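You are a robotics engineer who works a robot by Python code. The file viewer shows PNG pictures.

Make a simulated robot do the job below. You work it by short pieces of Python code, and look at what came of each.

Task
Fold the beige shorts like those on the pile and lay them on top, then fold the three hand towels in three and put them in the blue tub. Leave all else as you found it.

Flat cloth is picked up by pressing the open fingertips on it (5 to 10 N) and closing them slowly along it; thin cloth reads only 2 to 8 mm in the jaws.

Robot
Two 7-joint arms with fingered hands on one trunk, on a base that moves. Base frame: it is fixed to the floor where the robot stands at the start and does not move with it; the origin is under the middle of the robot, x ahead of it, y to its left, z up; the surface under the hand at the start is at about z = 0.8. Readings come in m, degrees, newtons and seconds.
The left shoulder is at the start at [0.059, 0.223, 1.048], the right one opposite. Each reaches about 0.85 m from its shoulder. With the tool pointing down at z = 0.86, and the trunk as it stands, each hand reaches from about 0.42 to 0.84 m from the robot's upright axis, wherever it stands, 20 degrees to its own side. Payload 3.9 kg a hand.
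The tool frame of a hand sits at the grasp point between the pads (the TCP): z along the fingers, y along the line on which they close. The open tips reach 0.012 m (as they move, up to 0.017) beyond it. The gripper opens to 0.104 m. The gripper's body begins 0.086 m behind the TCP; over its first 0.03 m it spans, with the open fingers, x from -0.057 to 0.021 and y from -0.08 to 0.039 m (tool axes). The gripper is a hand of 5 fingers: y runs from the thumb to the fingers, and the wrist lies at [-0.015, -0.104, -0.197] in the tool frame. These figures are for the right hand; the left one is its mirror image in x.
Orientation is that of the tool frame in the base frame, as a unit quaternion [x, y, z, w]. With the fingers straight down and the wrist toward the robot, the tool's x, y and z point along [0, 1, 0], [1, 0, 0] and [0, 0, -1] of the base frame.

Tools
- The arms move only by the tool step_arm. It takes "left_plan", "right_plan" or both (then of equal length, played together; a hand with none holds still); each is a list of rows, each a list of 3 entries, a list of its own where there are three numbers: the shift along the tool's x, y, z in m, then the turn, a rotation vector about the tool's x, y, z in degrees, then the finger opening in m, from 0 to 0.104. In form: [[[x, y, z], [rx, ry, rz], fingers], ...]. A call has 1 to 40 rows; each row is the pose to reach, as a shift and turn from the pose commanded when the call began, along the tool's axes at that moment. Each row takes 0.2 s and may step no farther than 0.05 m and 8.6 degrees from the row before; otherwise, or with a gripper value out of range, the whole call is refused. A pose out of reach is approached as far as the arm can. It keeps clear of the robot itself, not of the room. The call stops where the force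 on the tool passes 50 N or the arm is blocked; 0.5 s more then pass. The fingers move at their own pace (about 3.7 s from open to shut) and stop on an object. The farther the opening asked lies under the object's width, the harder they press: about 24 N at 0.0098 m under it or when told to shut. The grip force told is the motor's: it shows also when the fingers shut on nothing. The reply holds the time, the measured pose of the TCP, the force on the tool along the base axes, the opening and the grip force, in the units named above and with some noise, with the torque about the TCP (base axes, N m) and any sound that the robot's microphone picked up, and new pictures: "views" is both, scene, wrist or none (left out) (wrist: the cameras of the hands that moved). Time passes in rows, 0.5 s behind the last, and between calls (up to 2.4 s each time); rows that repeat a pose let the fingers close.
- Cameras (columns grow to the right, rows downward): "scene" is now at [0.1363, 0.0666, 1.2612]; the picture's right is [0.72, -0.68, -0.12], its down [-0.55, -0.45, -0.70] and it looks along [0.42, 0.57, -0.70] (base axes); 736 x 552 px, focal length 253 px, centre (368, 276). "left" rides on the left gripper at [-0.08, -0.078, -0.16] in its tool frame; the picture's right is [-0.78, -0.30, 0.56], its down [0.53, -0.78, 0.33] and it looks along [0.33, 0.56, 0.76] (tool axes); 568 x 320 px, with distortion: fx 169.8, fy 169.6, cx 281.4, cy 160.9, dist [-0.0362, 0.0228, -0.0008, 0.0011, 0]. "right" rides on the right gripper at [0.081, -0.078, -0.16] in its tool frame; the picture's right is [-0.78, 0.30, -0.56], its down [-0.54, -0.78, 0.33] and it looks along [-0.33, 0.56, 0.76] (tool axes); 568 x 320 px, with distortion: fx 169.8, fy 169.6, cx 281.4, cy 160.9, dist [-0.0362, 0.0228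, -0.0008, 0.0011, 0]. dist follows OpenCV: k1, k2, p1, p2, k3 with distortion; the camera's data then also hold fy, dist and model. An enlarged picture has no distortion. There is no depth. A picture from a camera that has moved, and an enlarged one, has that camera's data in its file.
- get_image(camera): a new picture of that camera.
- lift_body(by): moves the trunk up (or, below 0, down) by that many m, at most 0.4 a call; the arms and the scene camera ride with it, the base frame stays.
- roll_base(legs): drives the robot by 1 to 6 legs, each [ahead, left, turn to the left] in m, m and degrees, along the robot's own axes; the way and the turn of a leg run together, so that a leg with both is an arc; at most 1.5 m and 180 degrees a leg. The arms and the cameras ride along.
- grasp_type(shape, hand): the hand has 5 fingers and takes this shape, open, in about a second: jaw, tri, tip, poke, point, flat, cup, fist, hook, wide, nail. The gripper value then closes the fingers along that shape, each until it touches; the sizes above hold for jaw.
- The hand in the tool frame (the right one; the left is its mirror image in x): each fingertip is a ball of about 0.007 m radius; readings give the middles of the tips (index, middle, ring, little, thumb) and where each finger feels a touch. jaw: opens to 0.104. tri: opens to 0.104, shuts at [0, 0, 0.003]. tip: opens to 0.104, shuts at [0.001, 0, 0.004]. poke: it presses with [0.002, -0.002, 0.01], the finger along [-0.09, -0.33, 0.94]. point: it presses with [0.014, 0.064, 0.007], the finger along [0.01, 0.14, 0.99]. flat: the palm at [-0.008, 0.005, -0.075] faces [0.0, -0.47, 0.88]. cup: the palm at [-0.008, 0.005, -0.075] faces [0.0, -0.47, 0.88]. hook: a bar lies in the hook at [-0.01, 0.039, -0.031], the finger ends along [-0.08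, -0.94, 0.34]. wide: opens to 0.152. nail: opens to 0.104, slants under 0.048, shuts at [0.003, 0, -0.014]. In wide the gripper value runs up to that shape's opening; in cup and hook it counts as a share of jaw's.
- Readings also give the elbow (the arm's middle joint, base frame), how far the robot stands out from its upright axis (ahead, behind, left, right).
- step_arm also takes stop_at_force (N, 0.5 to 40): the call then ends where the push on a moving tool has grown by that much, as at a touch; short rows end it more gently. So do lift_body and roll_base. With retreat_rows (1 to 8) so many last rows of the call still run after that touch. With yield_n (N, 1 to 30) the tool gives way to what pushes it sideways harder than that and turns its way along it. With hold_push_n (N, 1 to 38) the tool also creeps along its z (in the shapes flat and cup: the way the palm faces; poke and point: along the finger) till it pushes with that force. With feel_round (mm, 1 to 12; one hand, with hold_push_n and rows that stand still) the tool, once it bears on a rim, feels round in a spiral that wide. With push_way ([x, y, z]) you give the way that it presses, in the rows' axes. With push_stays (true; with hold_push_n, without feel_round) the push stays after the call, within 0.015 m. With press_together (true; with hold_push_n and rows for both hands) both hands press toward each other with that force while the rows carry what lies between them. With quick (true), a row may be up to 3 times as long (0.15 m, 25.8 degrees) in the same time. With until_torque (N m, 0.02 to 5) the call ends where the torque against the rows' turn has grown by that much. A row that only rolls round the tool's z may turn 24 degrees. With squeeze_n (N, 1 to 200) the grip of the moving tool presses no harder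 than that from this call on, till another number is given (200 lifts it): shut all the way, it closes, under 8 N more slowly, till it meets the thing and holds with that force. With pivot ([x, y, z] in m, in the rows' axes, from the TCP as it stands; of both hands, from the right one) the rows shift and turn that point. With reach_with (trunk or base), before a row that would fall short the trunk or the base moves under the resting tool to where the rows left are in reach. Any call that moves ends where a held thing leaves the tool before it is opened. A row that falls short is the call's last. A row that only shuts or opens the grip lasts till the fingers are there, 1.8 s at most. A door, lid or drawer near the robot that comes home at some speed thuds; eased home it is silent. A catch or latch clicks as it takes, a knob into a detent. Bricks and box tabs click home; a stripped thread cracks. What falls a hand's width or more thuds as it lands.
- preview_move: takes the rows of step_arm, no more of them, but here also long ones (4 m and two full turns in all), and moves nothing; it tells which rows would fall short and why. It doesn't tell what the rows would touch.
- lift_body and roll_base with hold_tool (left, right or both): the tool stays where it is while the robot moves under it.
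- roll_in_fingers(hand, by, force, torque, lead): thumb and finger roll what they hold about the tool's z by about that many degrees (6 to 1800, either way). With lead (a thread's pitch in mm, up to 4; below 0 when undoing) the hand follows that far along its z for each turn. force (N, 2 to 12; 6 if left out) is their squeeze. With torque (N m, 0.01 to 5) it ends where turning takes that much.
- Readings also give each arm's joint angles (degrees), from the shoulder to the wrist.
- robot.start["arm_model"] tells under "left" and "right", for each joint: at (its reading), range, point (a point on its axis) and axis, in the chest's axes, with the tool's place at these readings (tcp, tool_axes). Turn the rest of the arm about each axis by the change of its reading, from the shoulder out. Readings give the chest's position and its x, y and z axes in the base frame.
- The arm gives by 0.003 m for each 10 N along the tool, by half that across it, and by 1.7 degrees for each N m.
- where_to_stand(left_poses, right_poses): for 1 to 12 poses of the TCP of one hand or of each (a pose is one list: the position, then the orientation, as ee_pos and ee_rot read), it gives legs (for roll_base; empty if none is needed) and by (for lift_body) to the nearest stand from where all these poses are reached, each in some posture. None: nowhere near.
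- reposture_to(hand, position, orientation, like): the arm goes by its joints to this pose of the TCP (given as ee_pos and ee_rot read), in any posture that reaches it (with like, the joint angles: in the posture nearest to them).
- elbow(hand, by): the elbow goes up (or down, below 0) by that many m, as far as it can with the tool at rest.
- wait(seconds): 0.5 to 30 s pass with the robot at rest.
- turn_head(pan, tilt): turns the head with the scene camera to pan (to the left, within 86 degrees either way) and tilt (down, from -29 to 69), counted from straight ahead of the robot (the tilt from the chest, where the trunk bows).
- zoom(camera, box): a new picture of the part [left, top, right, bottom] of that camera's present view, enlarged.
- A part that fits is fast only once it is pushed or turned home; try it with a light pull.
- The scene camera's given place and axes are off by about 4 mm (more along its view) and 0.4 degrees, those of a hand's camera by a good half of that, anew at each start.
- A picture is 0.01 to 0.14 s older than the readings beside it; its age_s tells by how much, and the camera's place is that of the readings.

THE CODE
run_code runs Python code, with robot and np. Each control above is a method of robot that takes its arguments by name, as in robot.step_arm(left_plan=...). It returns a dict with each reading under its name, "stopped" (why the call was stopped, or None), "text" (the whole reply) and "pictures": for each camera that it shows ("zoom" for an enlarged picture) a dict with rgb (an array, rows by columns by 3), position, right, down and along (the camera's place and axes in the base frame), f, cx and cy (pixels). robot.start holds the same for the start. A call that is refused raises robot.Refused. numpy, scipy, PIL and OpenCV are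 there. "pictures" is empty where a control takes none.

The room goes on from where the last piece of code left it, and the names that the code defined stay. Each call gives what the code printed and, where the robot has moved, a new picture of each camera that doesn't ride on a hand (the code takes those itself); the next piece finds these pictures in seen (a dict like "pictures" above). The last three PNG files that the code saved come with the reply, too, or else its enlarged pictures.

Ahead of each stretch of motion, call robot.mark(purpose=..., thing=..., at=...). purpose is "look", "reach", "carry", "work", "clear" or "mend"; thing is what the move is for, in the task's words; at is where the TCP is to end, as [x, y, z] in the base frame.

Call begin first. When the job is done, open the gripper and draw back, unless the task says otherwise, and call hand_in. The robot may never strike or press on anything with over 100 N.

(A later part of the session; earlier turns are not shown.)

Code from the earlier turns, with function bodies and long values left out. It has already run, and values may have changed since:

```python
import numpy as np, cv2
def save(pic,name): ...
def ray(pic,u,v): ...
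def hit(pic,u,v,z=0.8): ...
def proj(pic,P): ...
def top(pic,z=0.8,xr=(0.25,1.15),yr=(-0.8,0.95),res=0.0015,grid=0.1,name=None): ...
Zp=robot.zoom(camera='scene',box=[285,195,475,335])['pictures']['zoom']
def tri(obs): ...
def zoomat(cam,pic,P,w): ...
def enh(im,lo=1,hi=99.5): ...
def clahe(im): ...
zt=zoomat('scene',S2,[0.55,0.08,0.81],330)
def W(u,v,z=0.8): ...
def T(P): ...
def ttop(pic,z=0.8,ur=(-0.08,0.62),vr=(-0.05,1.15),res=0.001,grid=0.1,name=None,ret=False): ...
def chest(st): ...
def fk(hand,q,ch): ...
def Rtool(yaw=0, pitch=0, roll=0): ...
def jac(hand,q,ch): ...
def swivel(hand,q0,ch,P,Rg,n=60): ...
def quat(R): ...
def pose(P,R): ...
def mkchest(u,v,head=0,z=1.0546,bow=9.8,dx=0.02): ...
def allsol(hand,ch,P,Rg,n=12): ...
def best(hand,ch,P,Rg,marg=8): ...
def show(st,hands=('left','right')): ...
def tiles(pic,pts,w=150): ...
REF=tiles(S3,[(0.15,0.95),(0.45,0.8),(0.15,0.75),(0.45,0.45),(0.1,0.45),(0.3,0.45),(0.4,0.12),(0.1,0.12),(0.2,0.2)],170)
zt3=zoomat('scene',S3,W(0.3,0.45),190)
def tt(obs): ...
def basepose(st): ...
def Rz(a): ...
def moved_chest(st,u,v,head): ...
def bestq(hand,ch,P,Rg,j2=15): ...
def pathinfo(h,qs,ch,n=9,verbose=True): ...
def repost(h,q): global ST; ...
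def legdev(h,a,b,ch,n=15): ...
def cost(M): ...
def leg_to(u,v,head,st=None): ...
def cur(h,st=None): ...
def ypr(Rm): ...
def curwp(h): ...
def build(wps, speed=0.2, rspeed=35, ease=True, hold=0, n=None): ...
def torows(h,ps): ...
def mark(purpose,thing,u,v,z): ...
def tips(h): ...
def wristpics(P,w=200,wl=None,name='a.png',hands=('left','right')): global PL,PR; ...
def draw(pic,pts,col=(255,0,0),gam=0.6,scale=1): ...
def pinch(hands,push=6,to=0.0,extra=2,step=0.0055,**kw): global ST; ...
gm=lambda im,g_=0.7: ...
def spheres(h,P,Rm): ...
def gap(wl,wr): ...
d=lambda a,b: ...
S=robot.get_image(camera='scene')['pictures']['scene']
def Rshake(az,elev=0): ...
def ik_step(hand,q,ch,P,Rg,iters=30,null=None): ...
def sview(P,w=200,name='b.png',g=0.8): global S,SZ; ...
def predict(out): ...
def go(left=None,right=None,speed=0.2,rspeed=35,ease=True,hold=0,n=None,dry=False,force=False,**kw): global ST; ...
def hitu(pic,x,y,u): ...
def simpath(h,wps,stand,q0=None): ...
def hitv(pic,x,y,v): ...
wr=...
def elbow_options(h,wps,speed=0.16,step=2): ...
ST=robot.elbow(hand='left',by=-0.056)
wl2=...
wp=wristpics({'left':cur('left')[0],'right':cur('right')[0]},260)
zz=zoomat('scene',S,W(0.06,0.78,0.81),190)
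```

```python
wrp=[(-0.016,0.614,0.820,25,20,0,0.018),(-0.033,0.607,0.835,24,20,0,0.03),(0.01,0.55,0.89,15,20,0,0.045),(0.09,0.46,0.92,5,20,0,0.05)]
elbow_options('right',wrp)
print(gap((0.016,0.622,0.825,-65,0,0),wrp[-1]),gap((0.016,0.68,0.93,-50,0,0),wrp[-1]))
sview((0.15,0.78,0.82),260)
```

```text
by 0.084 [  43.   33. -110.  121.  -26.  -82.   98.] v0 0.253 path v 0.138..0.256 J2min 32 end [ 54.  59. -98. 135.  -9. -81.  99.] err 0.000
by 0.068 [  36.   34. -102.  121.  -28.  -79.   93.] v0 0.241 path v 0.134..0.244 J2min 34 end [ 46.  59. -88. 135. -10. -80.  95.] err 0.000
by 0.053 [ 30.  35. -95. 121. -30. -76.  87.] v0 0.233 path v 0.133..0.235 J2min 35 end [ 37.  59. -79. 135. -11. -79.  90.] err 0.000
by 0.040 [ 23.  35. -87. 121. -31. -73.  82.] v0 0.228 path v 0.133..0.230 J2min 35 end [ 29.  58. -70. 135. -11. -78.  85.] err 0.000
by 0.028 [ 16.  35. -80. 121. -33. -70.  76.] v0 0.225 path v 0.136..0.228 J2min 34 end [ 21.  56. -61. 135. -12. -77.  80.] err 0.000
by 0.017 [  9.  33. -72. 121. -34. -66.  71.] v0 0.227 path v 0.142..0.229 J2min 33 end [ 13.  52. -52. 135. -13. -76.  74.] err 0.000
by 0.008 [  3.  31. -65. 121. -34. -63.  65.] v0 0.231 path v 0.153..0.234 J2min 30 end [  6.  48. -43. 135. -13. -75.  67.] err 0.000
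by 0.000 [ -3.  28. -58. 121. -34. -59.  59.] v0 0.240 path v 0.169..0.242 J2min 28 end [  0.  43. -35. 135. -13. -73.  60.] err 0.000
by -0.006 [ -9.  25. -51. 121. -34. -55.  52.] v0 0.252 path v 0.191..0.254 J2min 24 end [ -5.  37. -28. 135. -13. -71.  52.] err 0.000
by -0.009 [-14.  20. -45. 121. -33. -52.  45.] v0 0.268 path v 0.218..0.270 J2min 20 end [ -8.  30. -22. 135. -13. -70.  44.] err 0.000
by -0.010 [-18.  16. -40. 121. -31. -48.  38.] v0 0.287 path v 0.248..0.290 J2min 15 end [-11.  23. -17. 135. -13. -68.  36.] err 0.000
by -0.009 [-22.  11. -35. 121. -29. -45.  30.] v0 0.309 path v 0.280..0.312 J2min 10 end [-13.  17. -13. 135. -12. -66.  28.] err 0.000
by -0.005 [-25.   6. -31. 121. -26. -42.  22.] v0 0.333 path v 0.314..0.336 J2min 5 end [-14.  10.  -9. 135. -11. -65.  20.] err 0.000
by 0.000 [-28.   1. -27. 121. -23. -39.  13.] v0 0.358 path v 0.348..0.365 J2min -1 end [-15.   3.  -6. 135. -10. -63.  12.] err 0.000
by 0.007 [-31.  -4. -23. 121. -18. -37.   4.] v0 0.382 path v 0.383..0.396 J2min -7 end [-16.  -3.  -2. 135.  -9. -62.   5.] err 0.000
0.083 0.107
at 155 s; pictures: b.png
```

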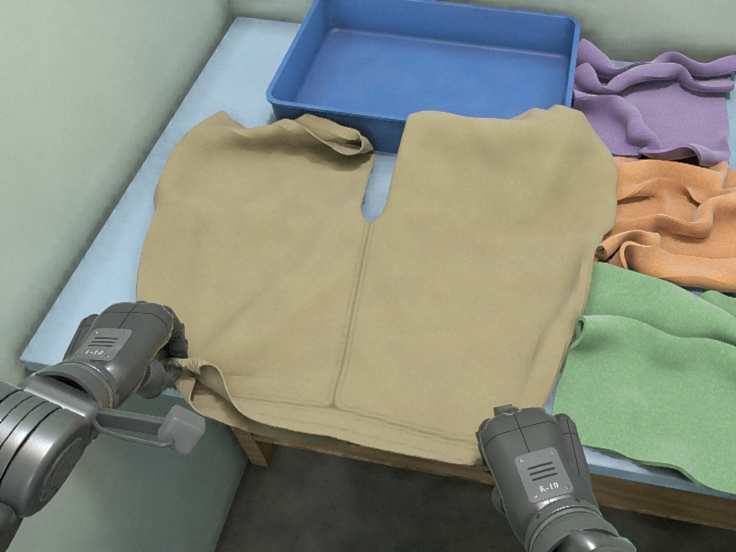

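```python
mark('clear','beige shorts',0.09,0.46,0.92)
go(right=wrp,speed=0.12)
sview((0.03,0.7,0.81),150,name='c.png')
print('B',T(hit(SZ,368,276,0.80)))
ttop([S,SZ],z=0.803,ur=(-0.08,0.16),vr=(0.52,0.95),res=0.0005,grid=0.02,name='a.png')
```

```text
pred right 16 rows; q end [  0.  43. -35. 135. -13. -73.  60.] elbow end [-0.216  0.169  1.012] elb v [0.169 0.242] wrist v [0.431 0.53 ] err 0.0003
right tcp [0.089 0.46  0.919] F [0.3, -0.4, 0.0] open 0.048 grip 0.1 q [0.3, 43.8, -35.5, 135.0, -13.4, -72.8, 61.2] elb [-0.215  0.168  1.016]
t 159.1 stopped None base [-0.321  0.597] 10.2 chest [-0.351  0.591  1.26 ] bow 0.1 travel [-0.374, 0.018] out [0.43, 0.32, 0.47, 0.52]
  > right joints allow a turn about the tool's z of: [90.0, -300.0]
B [0.034 0.702 0.8  ]
at 159 s; pictures: scene, c.png, a.png
```

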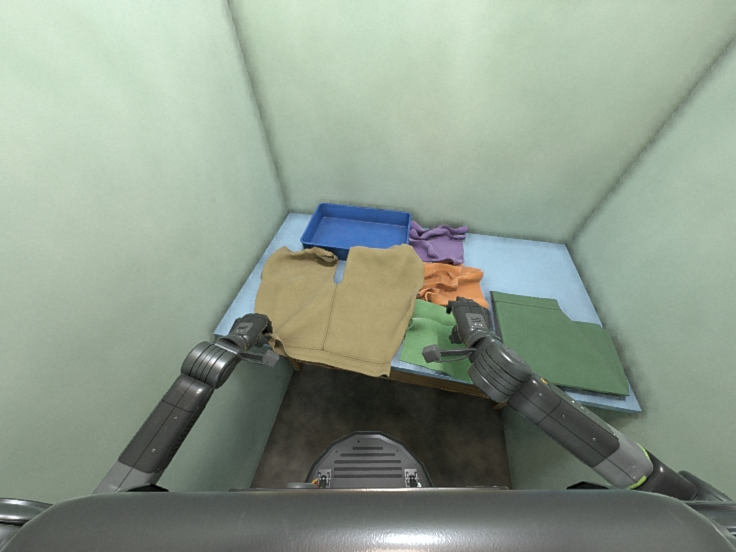

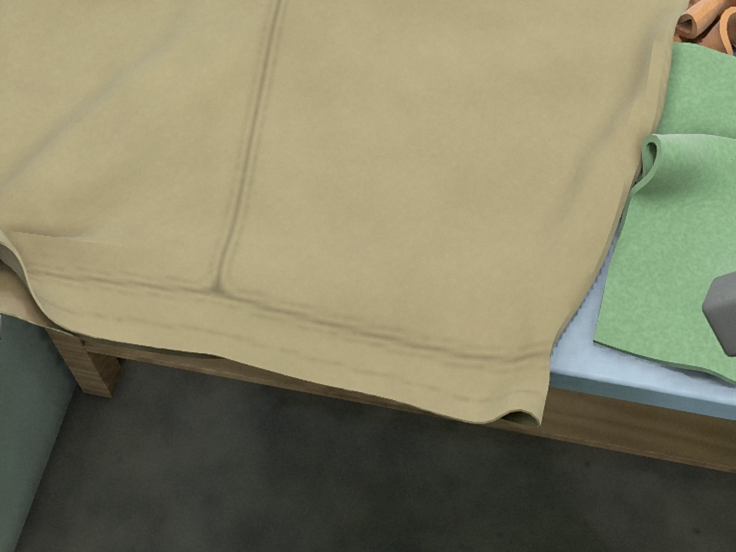

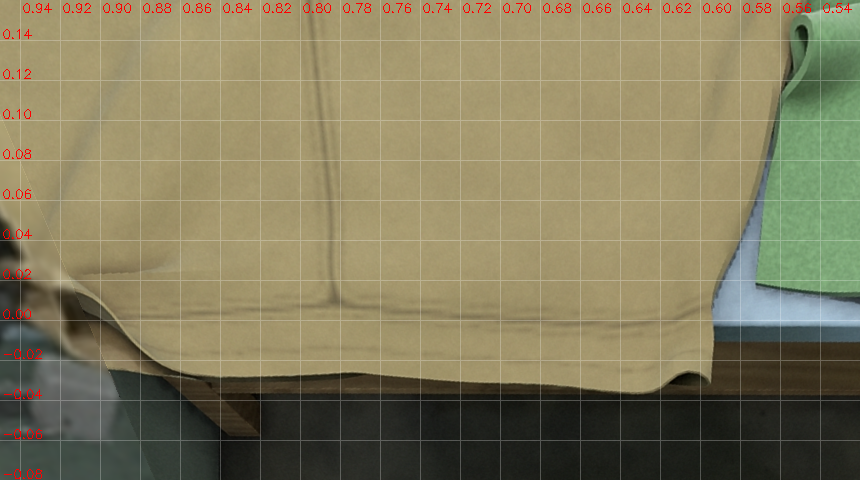

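```python
mark('work','beige shorts',0.013,0.633,0.83)
wl=[(0.012,0.915,0.885,0,12,0,0),(0.008,0.86,0.935,-15,12,0,0),(0.006,0.784,0.955,-32,10,0,0),(0.008,0.705,0.935,-48,6,0,0),(0.011,0.65,0.88,-60,3,0,0),(0.013,0.633,0.838,-65,0,0,0)]
go(left=wl,speed=0.2,rspeed=38)
sview((0.15,0.72,0.82),260)
wp=wristpics({'left':cur('left')[0],'right':cur('left')[0]},220)
```

```text
pred left 13 rows; q end [ 25.  21. -53. 106.  45. -68. -20.] elbow end [-0.232  0.942  0.983] elb v [0.942 1.042] wrist v [0.734 0.931] err 0.0003
  WALL/TABLE RISK
Traceback (most recent call last):
  File "code74", line 4, in <module>
    go(left=wl,speed=0.2,rspeed=38)
    ~~^^^^^^^^^^^^^^^^^^^^^^^^^^^^^
  File "code49", line 21, in go
    if not (okk and safe) and not force: raise RuntimeError('NOT MOVED')
                                         ^^^^^^^^^^^^^^^^^^^^^^^^^^^^^^^
RuntimeError: NOT MOVED
at 159 s; pictures: scene
```

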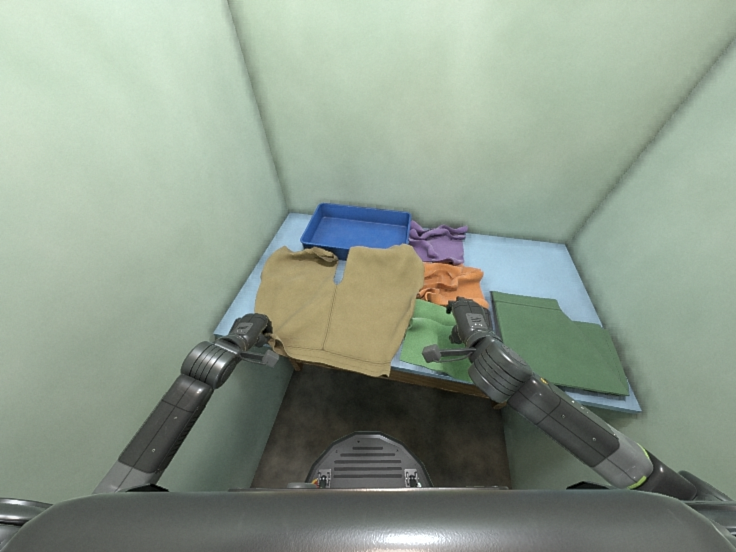

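```python
wl=[(0.012,0.915,0.885,8,16,0,0),(0.008,0.86,0.935,3,18,0,0),(0.006,0.784,0.955,-10,16,0,0),(0.008,0.705,0.935,-28,12,0,0),(0.011,0.65,0.88,-48,5,0,0),(0.013,0.633,0.838,-58,0,0,0)]
elbow_options('left',wl)
```

```text
by -0.042 [ -6. -15.  25. 118.  16. -64. -35.] v0 0.739 path v 0.694..0.737 J2min -21 end [ -0. -14. -15. 108.  16. -90. -52.] err 0.000
by -0.047 [ -9.  -8.  20. 118.  16. -62. -27.] v0 0.770 path v 0.723..0.768 J2min -15 end [  1. -10. -19. 108.  19. -88. -47.] err 0.000
by -0.048 [-11.  -2.  15. 118.  16. -60. -19.] v0 0.804 path v 0.766..0.802 J2min -8 end [  4.  -4. -24. 108.  23. -85. -41.] err 0.000
by -0.045 [-13.   5.  10. 118.  16. -58. -11.] v0 0.838 path v 0.807..0.837 J2min 0 end [  7.   2. -29. 108.  27. -82. -34.] err 0.000
by -0.038 [-14.  12.   6. 118.  15. -56.  -2.] v0 0.874 path v 0.848..0.873 J2min 7 end [ 10.   7. -34. 108.  31. -79. -29.] err 0.000
by -0.028 [-14.  19.   1. 118.  14. -54.   7.] v0 0.909 path v 0.885..0.908 J2min 12 end [ 13.  12. -39. 108.  33. -76. -24.] err 0.000
by -0.015 [-14.  25.  -3. 118.  12. -53.  15.] v0 0.942 path v 0.908..0.942 J2min 16 end [ 17.  16. -44. 108.  36. -73. -19.] err 0.000
by 0.000 [-13.  32.  -8. 118.  11. -51.  24.] v0 0.974 path v 0.928..0.975 J2min 19 end [ 20.  19. -49. 108.  38. -70. -15.] err 0.000
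by 0.017 [-12.  38. -13. 118.   9. -50.  32.] v0 1.003 path v 0.944..1.004 J2min 22 end [ 24.  22. -54. 108.  39. -67. -11.] err 0.000
by 0.036 [-10.  43. -19. 118.   7. -49.  41.] v0 1.029 path v 0.957..1.030 J2min 24 end [ 27.  24. -58. 108.  40. -64.  -7.] err 0.000
by 0.055 [ -7.  49. -25. 118.   5. -49.  49.] v0 1.051 path v 0.968..1.054 J2min 26 end [ 31.  26. -63. 108.  41. -62.  -4.] err 0.000
by 0.073 [ -3.  53. -32. 118.   2. -48.  56.] v0 1.070 path v 0.978..1.074 J2min 27 end [ 34.  27. -67. 108.  42. -59.  -0.] err 0.000
by 0.091 [  2.  57. -39. 118.   1. -48.  63.] v0 1.084 path v 0.986..1.090 J2min 28 end [ 38.  28. -72. 108.  43. -57.   3.] err 0.000
by 0.107 [  8.  60. -47. 118.  -1. -48.  69.] v0 1.096 path v 0.993..1.102 J2min 29 end [ 42.  29. -76. 108.  44. -54.   6.] err 0.000
by 0.122 [ 14.  63. -55. 118.  -3. -48.  75.] v0 1.104 path v 0.999..1.110 J2min 30 end [ 46.  30. -82. 108.  44. -51.  10.] err 0.000
at 159 s; pictures: none, as the robot has not moved
```

```python
go(left=wl,speed=0.2,rspeed=38)
sview((0.15,0.72,0.82),260)
wp=wristpics({'left':cur('left')[0],'right':cur('left')[0]},220)
```

```text
pred left 14 rows; q end [ 20.  19. -49. 108.  38. -70. -14.] elbow end [-0.25   0.928  0.97 ] elb v [0.928 0.974] wrist v [0.73  0.925] err 0.0003
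left tcp [0.012 0.634 0.838] F [-0.1, 0.4, 0.3] open 0.0018 grip 24.4 q [19.9, 19.0, -49.1, 108.7, 37.3, -69.8, -14.4] elb [-0.25   0.93   0.969]
t 163.0 stopped None base [-0.321  0.597] 10.2 chest [-0.35  0.59  1.26] bow 0.1 travel [-0.374, 0.018] out [0.43, 0.32, 0.39, 0.52]
  > left joints allow a turn about the tool's z of: [190.0, -70.0]
at 163 s; pictures: scene, b.png, a.png
```

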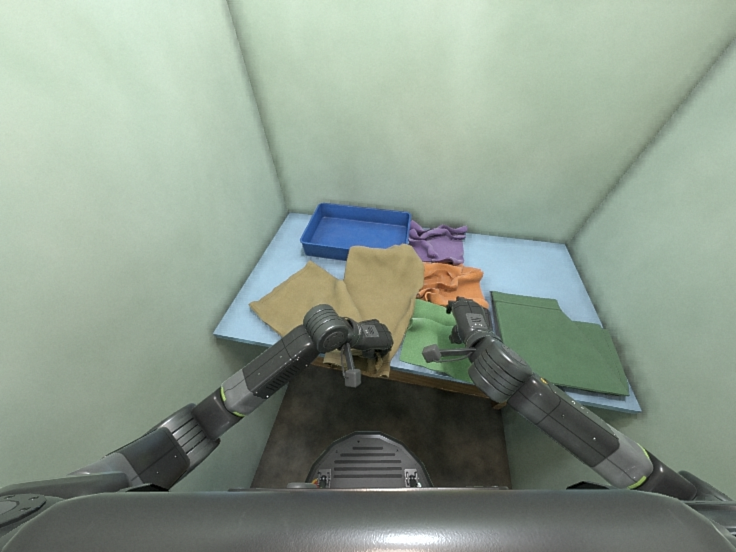

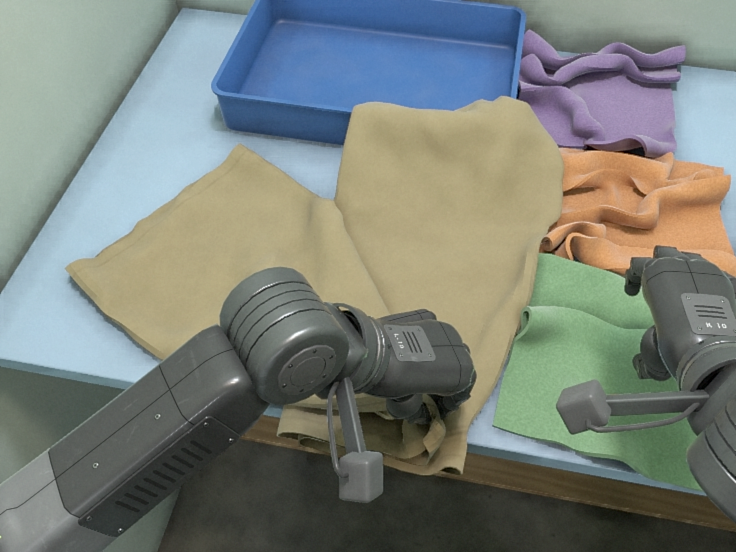

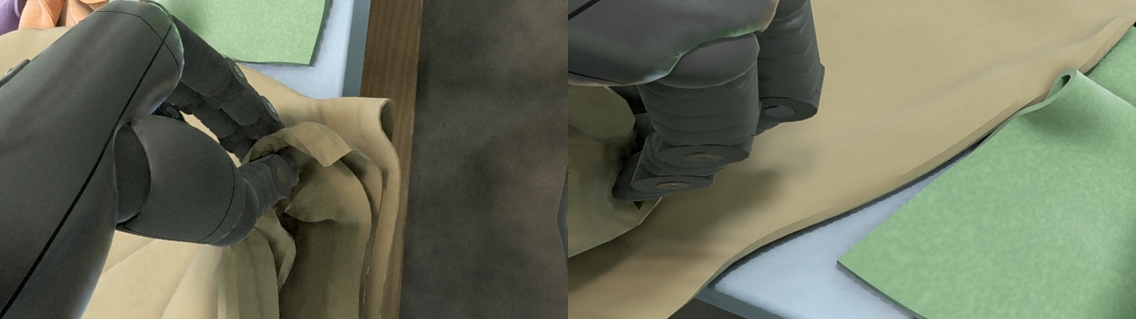

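```python
go(left=[(0.005,0.628,0.824,-58,0,0,0)],speed=0.04,hold=0)
mark('reach','beige shorts',0.12,1.0,0.815)
go(left=[(0.005,0.628,0.825,-58,0,0,0.022),(0.005,0.63,0.865,-55,3,0,0.035),(0.04,0.72,0.95,-25,12,0,0.044),(0.11,0.90,0.94,20,12,0,0.044)],speed=0.18)
sview((0.15,0.76,0.82),260)
z2=zoomat('scene',S,W(0.02,0.68,0.81),110); save(z2,'c.png')
ttop([S,SZ,z2],z=0.808,ur=(-0.08,0.5),vr=(0.45,1.12),res=0.0007,grid=0.05,name='a.png')
```

```text
pred left 4 rows; q end [ 18.  19. -50. 108.  36. -68. -15.] elbow end [-0.258  0.925  0.966] elb v [0.925 0.928] wrist v [0.725 0.73 ] err 0.0001
left tcp [0.006 0.628 0.825] F [0.3, 0.4, 0.4] open 0.0018 grip 23.9 q [18.4, 18.7, -50.1, 107.9, 35.7, -68.0, -14.6] elb [-0.257  0.927  0.965]
t 164.1 stopped None base [-0.321  0.597] 10.2 chest [-0.35  0.59  1.26] bow 0.1 travel [-0.374, 0.018] out [0.43, 0.32, 0.38, 0.52]
  > left joints allow a turn about the tool's z of: [190.0, -60.0]
 pred left 19 rows; q end [ 13.  20. -16. 118.  -0. -81.  32.] elbow end [-0.285  0.937  0.964] elb v [0.925 0.949] wrist v [0.725 0.865] err 0.0003
left tcp [0.11  0.899 0.939] F [-0.6, 0.0, 0.4] open 0.0432 grip 0.0 q [13.2, 19.6, -16.4, 118.3, -0.7, -82.1, 31.2] elb [-0.281  0.937  0.962]
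t 168.9 stopped None base [-0.321  0.597] 10.2 chest [-0.35   0.591  1.26 ] bow 0.1 travel [-0.374, 0.018] out [0.53, 0.32, 0.4, 0.52]
  > left joints allow a turn about the tool's z of: [240.0, -80.0]
at 169 s; pictures: scene, b.png, c.png, a.png
```

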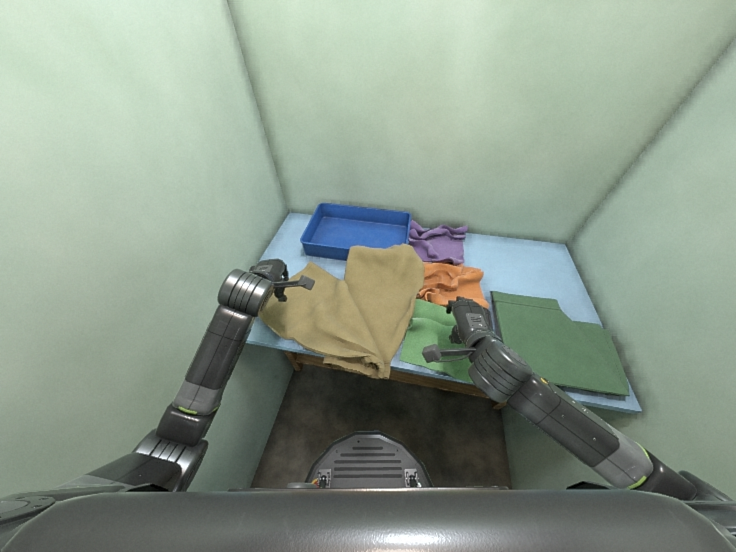

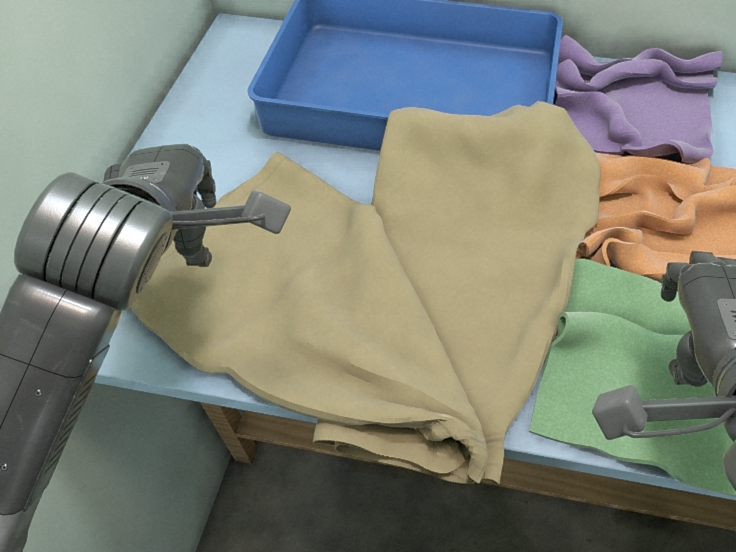

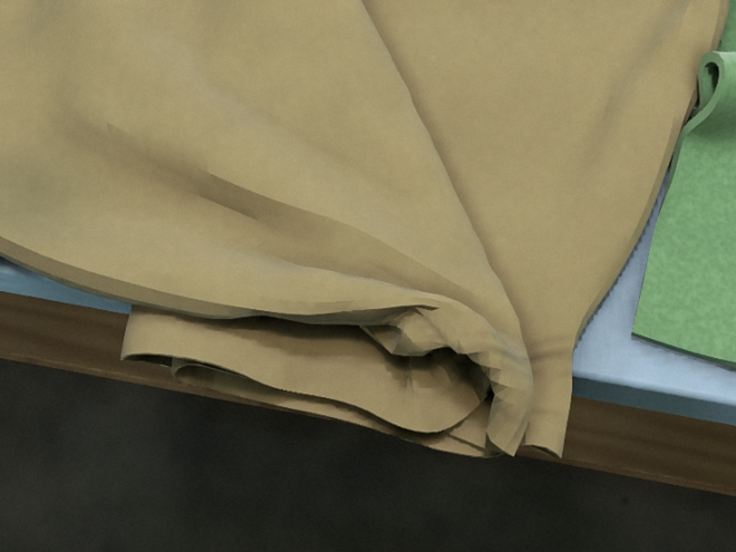

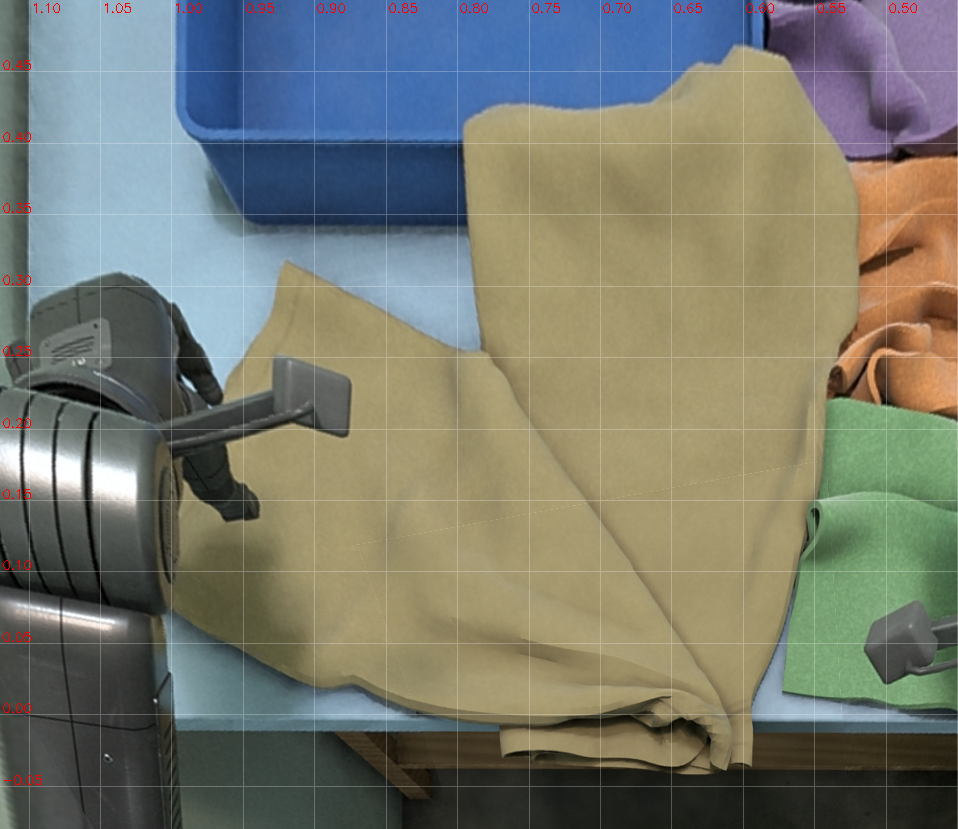

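```python
mark('reach','beige shorts',0.048,0.93,0.815)
go(left=[(0.06,0.925,0.875,22,8,0,0.044),(0.047,0.928,0.838,22,5,0,0.044)],speed=0.12)
go(left=[(0.047,0.928,0.806,22,5,0,0.044)],speed=0.03,ease=False,stop_at_force=4)
print(tips('left'))
wp0=wristpics(cur('left')[0],150,hands=('left',),name='b.png')
pinch(('left',),push=6)
wp=wristpics(cur('left')[0],150,hands=('left',))
```

```text
pred left 7 rows; q end [ -2.  24. -12. 115.   1. -71.  33.] elbow end [-0.363  0.943  0.959] elb v [0.938 0.945] wrist v [0.869 0.897] err 0.0003
left tcp [0.047 0.929 0.838] F [0.1, 0.2, -0.1] open 0.0432 grip 0.0 q [-1.6, 23.3, -12.3, 115.0, 0.6, -70.8, 33.0] elb [-0.363  0.944  0.957]
t 170.8 stopped None base [-0.321  0.597] 10.2 chest [-0.35   0.591  1.26 ] bow 0.1 travel [-0.374, 0.018] out [0.48, 0.32, 0.42, 0.52]
  > left joints allow a turn about the tool's z of: [230.0, -80.0]
 pred left 6 rows; q end [ -3.  22. -13. 110.  -1. -65.  34.] elbow end [-0.369  0.935  0.956] elb v [0.935 0.941] wrist v [0.896 0.897] err 0.0001
left tcp [0.047 0.929 0.815] F [-0.8, 0.5, 1.5] open 0.0435 grip 0.0 q [-2.4, 23.2, -13.4, 111.4, -0.5, -66.6, 34.3] elb [-0.366  0.942  0.957]
t 172.6 stopped stopped in row 6 (left hand): the force on the tool changed by as much as was asked; the commanded pose now lies on the row's line, as far along as the tool got base [-0.321  0.597] 10.2 chest [-0.35   0.591  1.26 ] bow 0.1 travel [-0.374, 0.017] out [0.48, 0.32, 0.42, 0.52]
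  > left joints allow a turn about the tool's z of: [230.0, -70.0]
  > stopped in row 6 (left hand): the force on the tool changed by as much as was asked; the commanded pose now lies on the row's line, as far along as the tool got
[[0.076 0.934 0.813]
 [0.07  0.95  0.813]
 [0.064 0.966 0.817]
 [0.059 0.979 0.83 ]
 [0.019 0.918 0.809]]
left tcp [0.048 0.929 0.811] F [0.3, 1.2, 7.3] open 0.0084 grip 23.7 q [-2.6, 23.0, -13.2, 110.5, -0.6, -65.2, 34.4] elb [-0.368  0.941  0.957]
t 176.1 stopped None base [-0.321  0.597] 10.2 chest [-0.351  0.591  1.26 ] bow 0.0 travel [-0.374, 0.017] out [0.47, 0.32, 0.42, 0.52]
  > left joints allow a turn about the tool's z of: [230.0, -70.0]
at 176 s; pictures: scene, b.png, a.png
```

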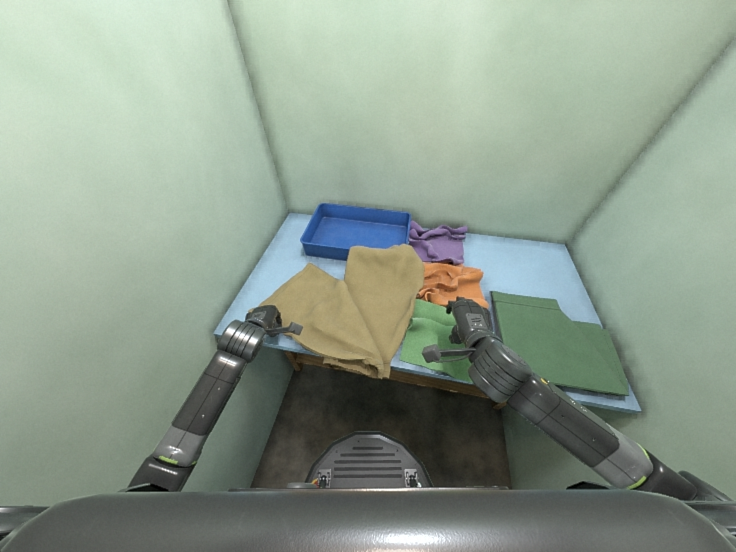

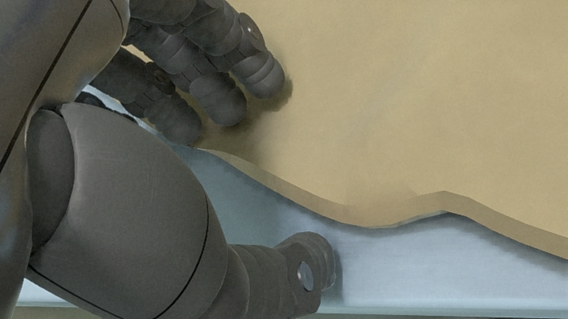

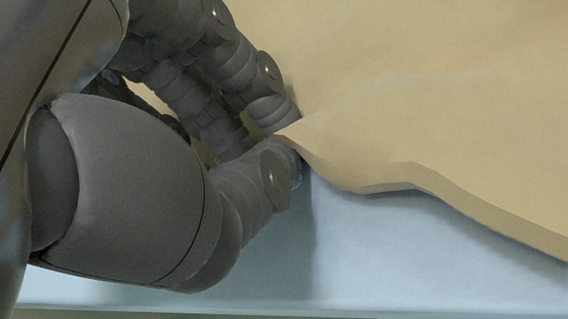

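```python
mark('work','beige shorts',0.285,0.555,0.87)
wl=[(0.07,0.895,0.91,18,15,0,0),(0.13,0.80,1.0,0,25,0,0),(0.20,0.70,1.02,-20,30,0,0),(0.26,0.605,0.96,-36,33,0,0),(0.288,0.553,0.872,-45,33,0,0)]
print([gap(w,curwp('right')) for w in wl])
go(left=wl,speed=0.2)
sview((0.15,0.72,0.82),260)
z2=zoomat('scene',S,W(0.02,0.68,0.81),110); save(z2,'c.png')
```

```text
[np.float64(0.182), np.float64(0.135), np.float64(0.114), np.float64(0.102), np.float64(0.093)]
 pred left 17 rows; q end [ 48.  -2. -58.  46.  93. -18. -59.] elbow end [-0.103  0.834  1.048] elb v [0.834 0.939] wrist v [0.701 0.892] err 0.0003
left tcp [0.289 0.552 0.866] F [-0.1, 0.3, -0.3] open 0.0039 grip 24.3 q [48.4, -1.4, -60.5, 45.4, 96.4, -16.7, -59.4] elb [-0.1    0.838  1.051]
t 180.8 stopped None base [-0.321  0.597] 10.2 chest [-0.348  0.59   1.26 ] bow 0.1 travel [-0.374, 0.017] out [0.64, 0.32, 0.28, 0.52]
  > left joints allow a turn about the tool's z of: [30.0, 0.0]
at 181 s; pictures: scene, b.png, c.png
```

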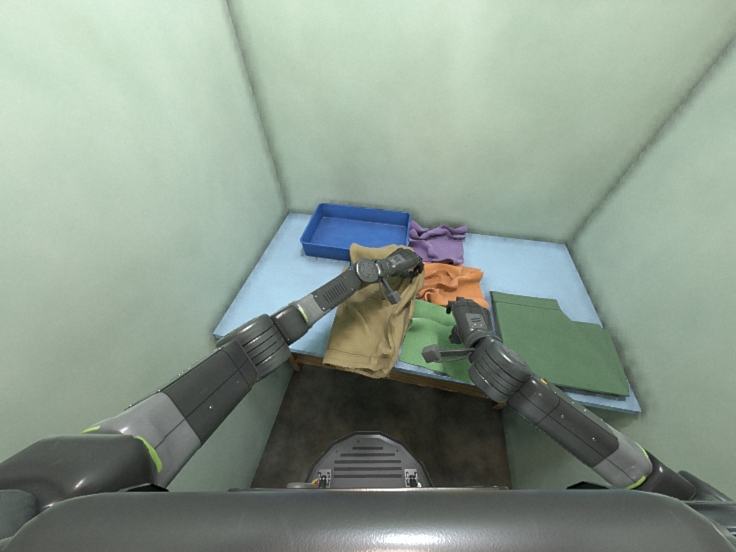

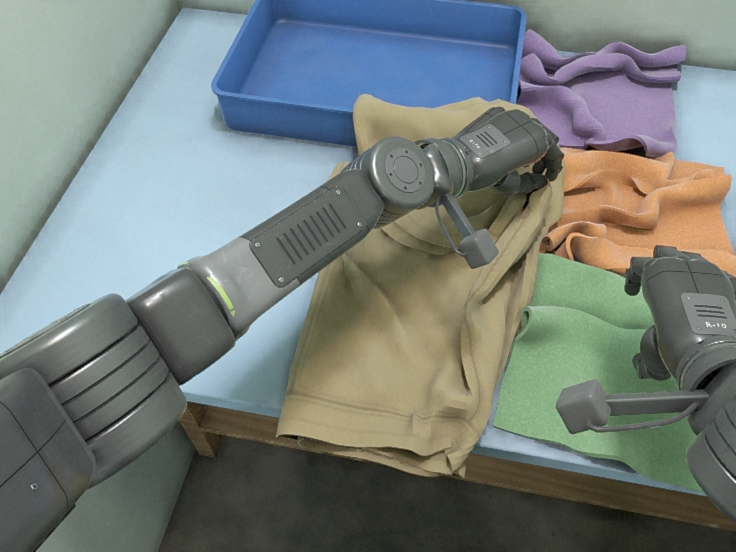

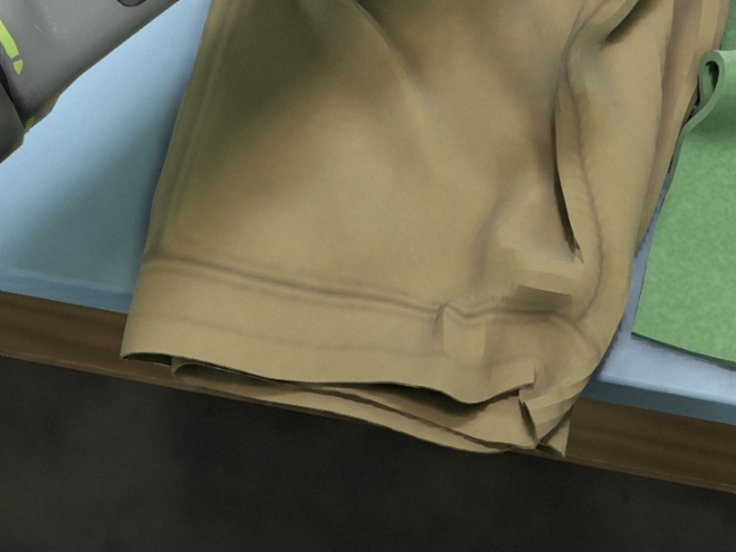

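```python
mark('reach','beige shorts',-0.003,0.752,0.812)
wl=[(0.288,0.553,0.868,-45,33,0,0.022),(0.265,0.575,0.915,-42,35,0,0.035),(0.13,0.72,0.96,-25,38,0,0.05),(0.02,0.83,0.93,-15,40,0,0.055)]
go(left=wl,speed=0.2)
sview((0.15,0.68,0.82),240)
z2=zoomat('scene',S,W(0.0,0.68,0.81),110); save(z2,'c.png')
ttop([S,SZ,z2],z=0.81,ur=(-0.08,0.5),vr=(0.45,0.95),res=0.0007,grid=0.05,name='a.png')
```

```text
pred left 17 rows; q end [-22.  37. -12. 128.  13. -18.  15.] elbow end [-0.464  0.991  1.01 ] elb v [0.834 0.991] wrist v [0.7   0.898] err 0.0002
left tcp [0.021 0.831 0.93 ] F [-0.2, 0.3, -0.3] open 0.054 grip 0.1 q [-21.5, 36.3, -12.0, 127.7, 13.7, -18.1, 14.5] elb [-0.463  0.991  1.006]
t 185.5 stopped None base [-0.321  0.597] 10.2 chest [-0.351  0.591  1.26 ] bow 0.0 travel [-0.374, 0.017] out [0.43, 0.32, 0.49, 0.52]
  > left joints allow a turn about the tool's z of: [40.0, -40.0]
at 186 s; pictures: scene, b.png, c.png, a.png
```

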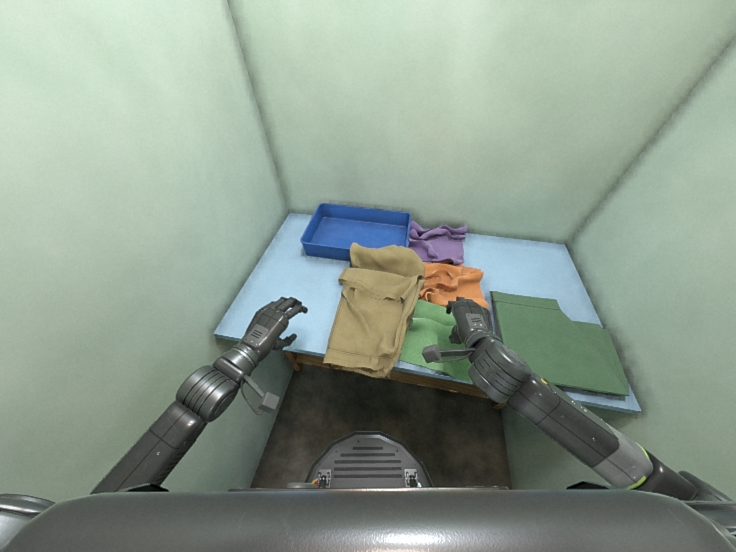

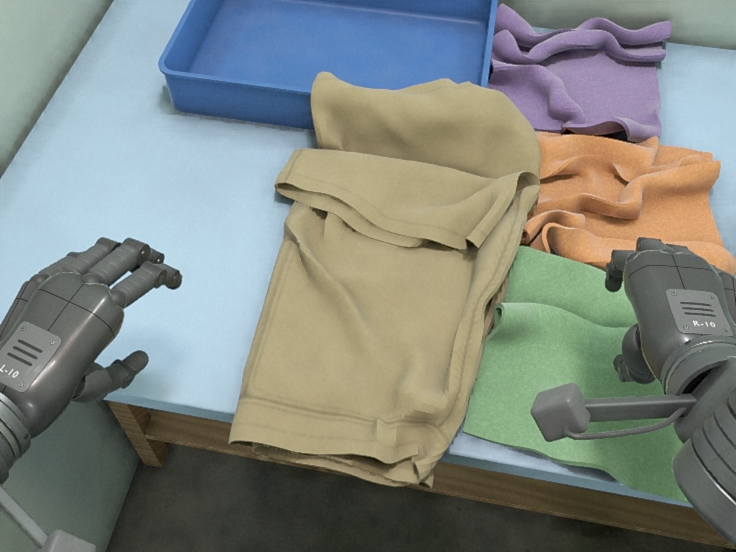

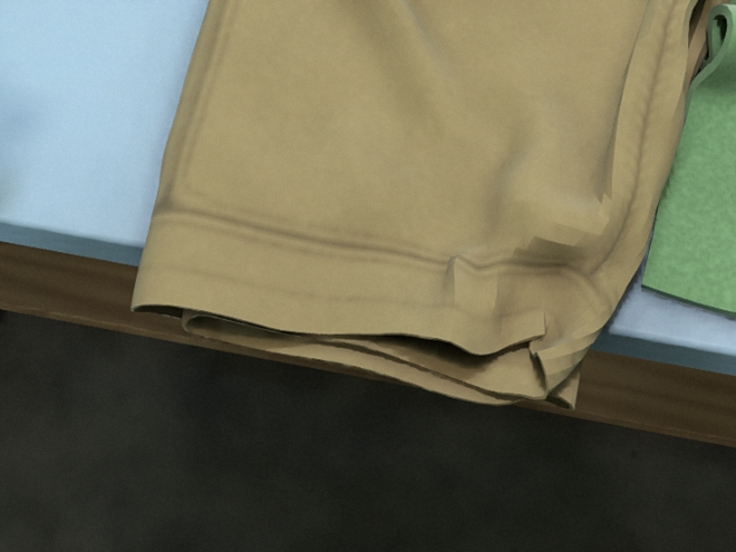

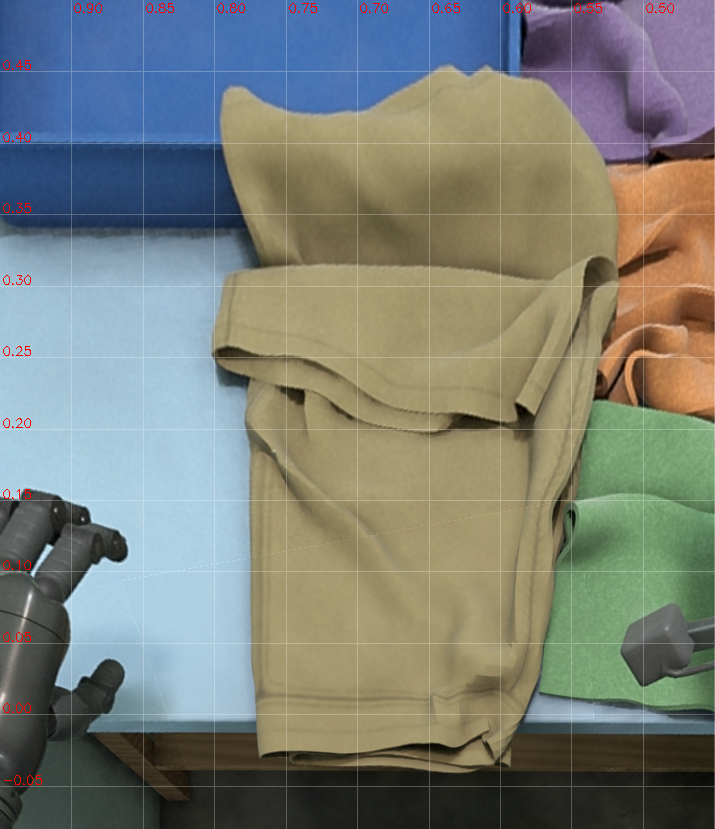

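```python
for yl,yr,rl,rr in [(-40,10,0,0),(-45,10,0,0),(-35,5,-15,0),(-35,5,15,0),(-35,5,0,10),(-35,5,0,-10),(-50,5,0,0)]:
    print(yl,yr,rl,rr,[gap((-0.006,0.748,0.81,yl,p,rl),(-0.006,0.618,0.81,yr,p,rr)) for p in (15,40,65)])
# pile outline
Pp=zoomat('scene',S,W(0.16,0.16,0.82),200); save(Pp,'a.png')
PRf=robot.get_image(camera='right')['pictures']['right']; save(PRf,'b.png')
print(tt([(Zp,308,80),(REF[8],*proj(REF[8],W(0.314,0.097,0.79)))]))
```

```text
-40 10 0 0 [np.float64(0.02), np.float64(0.058), np.float64(0.072)]
-45 10 0 0 [np.float64(0.032), np.float64(0.074), np.float64(0.089)]
-35 5 -15 0 [np.float64(0.036), np.float64(0.071), np.float64(0.084)]
-35 5 15 0 [np.float64(-0.014), np.float64(-0.01), np.float64(-0.009)]
-35 5 0 10 [np.float64(0.027), np.float64(0.058), np.float64(0.068)]
-35 5 0 -10 [np.float64(-0.024), np.float64(0.001), np.float64(0.011)]
-50 5 0 0 [np.float64(0.034), np.float64(0.074), np.float64(0.088)]
(array([0.304, 0.104, 0.802]), [0.9, 1.5])
at 186 s; pictures: a.png, b.png
```

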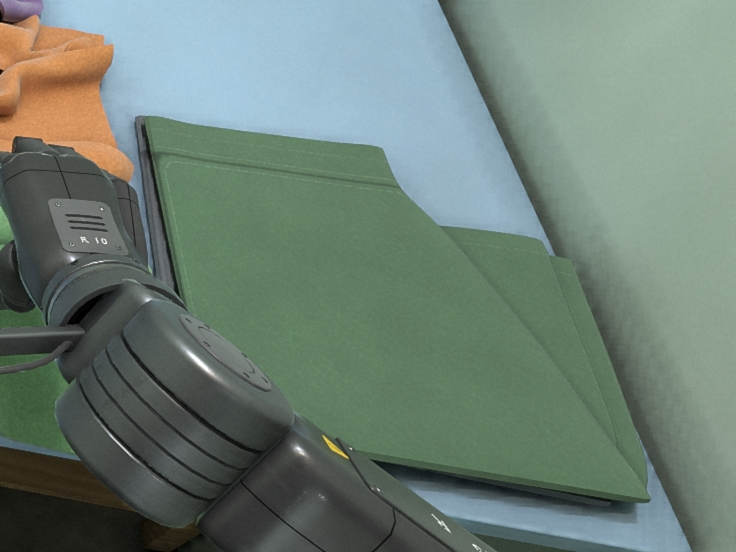

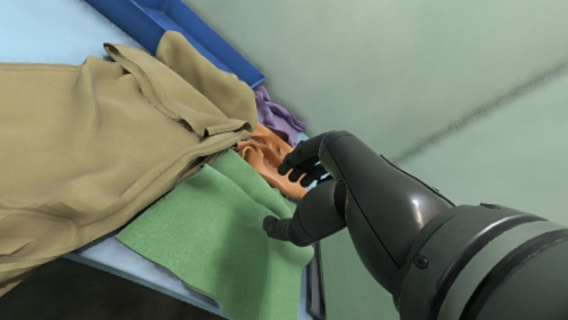

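```python
print('far left',tt([(Zp,57,163),(Pp,148,117),(zt,570,275),(zt3,564,352)]))
print('far right',tt([(Zp,306,79),(Pp,382,148)]))
print('near right',tt([(Zp,664,278),(Pp,649,497)]))
print('leg corner',tt([(Zp,478,96),(Pp,541,239)]))
for z in (0.81,0.825):
    print(z,[T(hit(Zp,*uv,z)) for uv in [(57,163),(306,79),(664,278),(275,473)]],[T(hit(Pp,*uv,z)) for uv in [(148,117),(382,148),(649,497)]])
for stand in [(-0.31,0.42,-15),(-0.29,0.44,-22)]:
    print(stand)
    ch=moved_chest(ST,*stand)
    for h,v,yaw in (('left',0.262,-45),('right',0.132,5)):
        for u,z,p in ((0.23,1.32,62),(0.03,1.09,42),(0.262,0.845,25)):
            q=bestq(h,ch,W(u,v,z),Rtool(yaw,p),j2=12)
            print(' ',h,(u,z),None if q is None else (np.round(q),T(fk(h,q,ch)[2][3]),T(fk(h,q,ch)[2][5])))
```

```text
far left (array([0.28 , 0.307, 0.827]), [2.3, 0.9, 1.1, 2.1])
far right (array([0.282, 0.121, 0.826]), [1.9, 1.8])
near right (array([ 0.049, -0.025,  0.764]), [1.3, 1.7])
leg corner (array([0.23 , 0.004, 0.803]), [1.4, 1.6])
0.81 [array([0.3 , 0.3 , 0.81]), array([0.298, 0.111, 0.81 ]), array([0.028, 0.019, 0.81 ]), array([0.032, 0.295, 0.81 ])] [array([0.294, 0.299, 0.81 ]), array([0.296, 0.108, 0.81 ]), array([0.029, 0.015, 0.81 ])]
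0.825 [array([0.283, 0.305, 0.825]), array([0.281, 0.122, 0.825]), array([0.021, 0.033, 0.825]), array([0.025, 0.3  , 0.825])] [array([0.282, 0.306, 0.825]), array([0.283, 0.119, 0.825]), array([0.023, 0.029, 0.825])]
(-0.31, 0.42, -15)
  left (0.23, 1.32) (array([ 55.,  12., -32., 111.,  14., -52.,  27.]), array([0.034, 0.619, 1.089]), array([0.083, 0.43 , 1.32 ]))
  left (0.03, 1.09) (array([ 103.,   13., -124.,  137.,   -3.,  -88.,  120.]), array([0.076, 0.604, 1.323]), array([-0.108,  0.421,  1.167]))
  left (0.262, 0.845) (array([ 35.,  12., -48.,  71.,  17., -28.,  18.]), array([-0.042,  0.634,  1.004]), array([0.147, 0.399, 0.98 ]))
  right (0.23, 1.32) (array([ 47.,  11.,  -7., 112.,  24., -56.,   3.]), array([-0.134,  0.081,  1.054]), array([0.009, 0.098, 1.32 ]))
  right (0.03, 1.09) None
  right (0.262, 0.845) (array([ 27.,  11., -21.,  71.,  26., -32.,  -8.]), array([-0.217,  0.105,  0.98 ]), array([0.086, 0.101, 0.98 ]))
(-0.29, 0.44, -22)
  left (0.23, 1.32) (array([ 51.,  12., -28., 118.,   8., -59.,  27.]), array([0.065, 0.602, 1.071]), array([0.083, 0.43 , 1.32 ]))
  left (0.03, 1.09) (array([ 100.,   11., -122.,  139.,    0.,  -99.,  120.]), array([0.116, 0.567, 1.31 ]), array([-0.108,  0.421,  1.167]))
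  left (0.262, 0.845) (array([ 25.,  12., -36.,  80.,   9., -33.,  17.]), array([-0.037,  0.64 ,  0.976]), array([0.147, 0.399, 0.98 ]))
  right (0.23, 1.32) (array([ 49.,  13., -14., 109.,  29., -51.,   6.]), array([-0.154,  0.069,  1.066]), array([0.009, 0.098, 1.32 ]))
  right (0.03, 1.09) (array([  0.,  13.,   7., 142.,  40., -64., -12.]), array([-0.374,  0.15 ,  0.942]), array([-0.178,  0.099,  1.167]))
  right (0.262, 0.845) (array([ 31.,  12., -30.,  67.,  33., -29.,  -9.]), array([-0.217,  0.107,  0.994]), array([0.086, 0.101, 0.98 ]))
at 186 s; pictures: none, as the robot has not moved
```

```python
wl=[(-0.01,0.80,0.885,-30,40,0,0.066),(-0.028,0.768,0.838,-42,40,0,0.07),(-0.007,0.748,0.807,-42,40,0,0.07)]
wr=[(0.0,0.57,0.895,10,35,0,0.062),(-0.033,0.613,0.838,12,40,0,0.07),(-0.006,0.619,0.807,12,40,0,0.07)]
print([gap(a,b) for a,b in zip(wl,wr)])
go(left=wl,right=wr,speed=0.1,dry=True)
```

```text
[np.float64(0.127), np.float64(0.096), np.float64(0.07)]
 pred left 15 rows; q end [  4.  49. -54. 102.  15.  13.  17.] elbow end [-0.367  1.053  1.035] elb v [0.995 1.078] wrist v [0.897 0.923] err 0.0002
  WALL/TABLE RISK
 pred right 15 rows; q end [ -9.  20. -61. 104. -78. -60.  91.] elbow end [-0.293  0.277  0.948] elb v [0.173 0.277] wrist v [0.438 0.561] err 0.0001
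dry True False
at 186 s; pictures: scene
```

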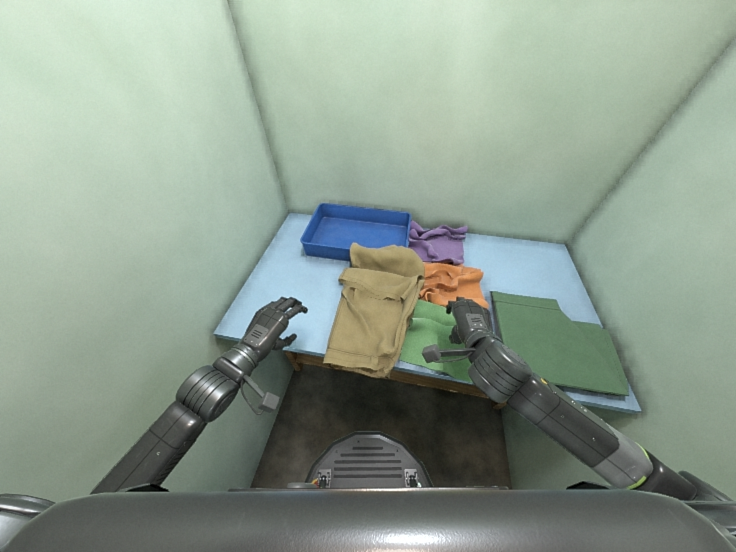

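```python
wl=[(-0.005,0.795,0.885,-25,34,0,0.066),(-0.022,0.763,0.842,-38,32,0,0.07),(-0.007,0.748,0.806,-38,32,0,0.07)]
wr=[(0.0,0.57,0.895,12,30,0,0.062),(-0.028,0.614,0.84,18,35,0,0.07),(-0.006,0.619,0.806,18,35,0,0.07)]
print([gap(a,b) for a,b in zip(wl,wr)])
elbow_options('left',wl)
```

```text
[np.float64(0.105), np.float64(0.088), np.float64(0.067)]
by -0.053 [-23.   6.   7. 128.  54. -38. -44.] v0 0.834 path v 0.839..0.895 J2min 7 end [-19.  16.  -8. 108.  72. -39. -68.] err 0.000
by -0.046 [-24.  13.   3. 128.  51. -33. -37.] v0 0.867 path v 0.874..0.942 J2min 14 end [-17.  24. -16. 108.  75. -30. -64.] err 0.000
by -0.038 [-24.  18.  -0. 128.  46. -29. -29.] v0 0.897 path v 0.905..0.991 J2min 20 end [-13.  34. -27. 108.  76. -19. -57.] err 0.000
by -0.030 [-24.  23.  -3. 128.  41. -25. -21.] v0 0.923 path v 0.931..1.030 J2min 25 end [ -5.  43. -40. 108.  69.  -8. -42.] err 0.000
by -0.022 [-23.  27.  -6. 128.  35. -22. -12.] v0 0.943 path v 0.953..1.046 J2min 29 end [ -2.  46. -45. 108.  55.  -5. -26.] err 0.000
by -0.014 [-23.  31.  -8. 128.  28. -20.  -3.] v0 0.961 path v 0.970..1.053 J2min 33 end [ -1.  46. -47. 108.  44.  -4. -13.] err 0.000
by -0.007 [-22.  34. -10. 128.  21. -19.   6.] v0 0.976 path v 0.985..1.058 J2min 36 end [  0.  47. -48. 108.  33.  -3.  -2.] err 0.000
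by 0.000 [-22.  36. -12. 128.  14. -18.  14.] v0 0.989 path v 0.998..1.062 J2min 38 end [  1.  47. -49. 108.  24.  -3.   7.] err 0.000
by 0.007 [-21.  39. -14. 128.   6. -18.  23.] v0 1.001 path v 1.009..1.066 J2min 41 end [  1.  48. -50. 108.  15.  -3.  17.] err 0.000
by 0.014 [-20.  41. -16. 128.  -1. -17.  32.] v0 1.012 path v 1.020..1.069 J2min 43 end [  2.  48. -51. 108.   7.  -3.  25.] err 0.000
by 0.021 [-19.  44. -18. 128.  -8. -18.  41.] v0 1.023 path v 1.030..1.072 J2min 45 end [  2.  48. -51. 108.  -2.  -3.  34.] err 0.000
by 0.028 [-18.  46. -20. 128. -16. -18.  50.] v0 1.033 path v 1.040..1.075 J2min 48 end [  3.  48. -52. 108. -10.  -3.  42.] err 0.000
by 0.037 [-16.  49. -23. 128. -23. -19.  59.] v0 1.044 path v 1.050..1.078 J2min 48 end [  3.  48. -52. 108. -17.  -3.  50.] err 0.000
by 0.046 [-14.  51. -26. 128. -29. -21.  67.] v0 1.056 path v 1.052..1.080 J2min 49 end [  3.  49. -53. 108. -24.  -3.  57.] err 0.000
by 0.057 [-12.  54. -31. 128. -36. -23.  76.] v0 1.068 path v 1.053..1.083 J2min 49 end [  4.  49. -54. 108. -31.  -3.  65.] err 0.000
at 186 s; pictures: none, as the robot has not moved
```

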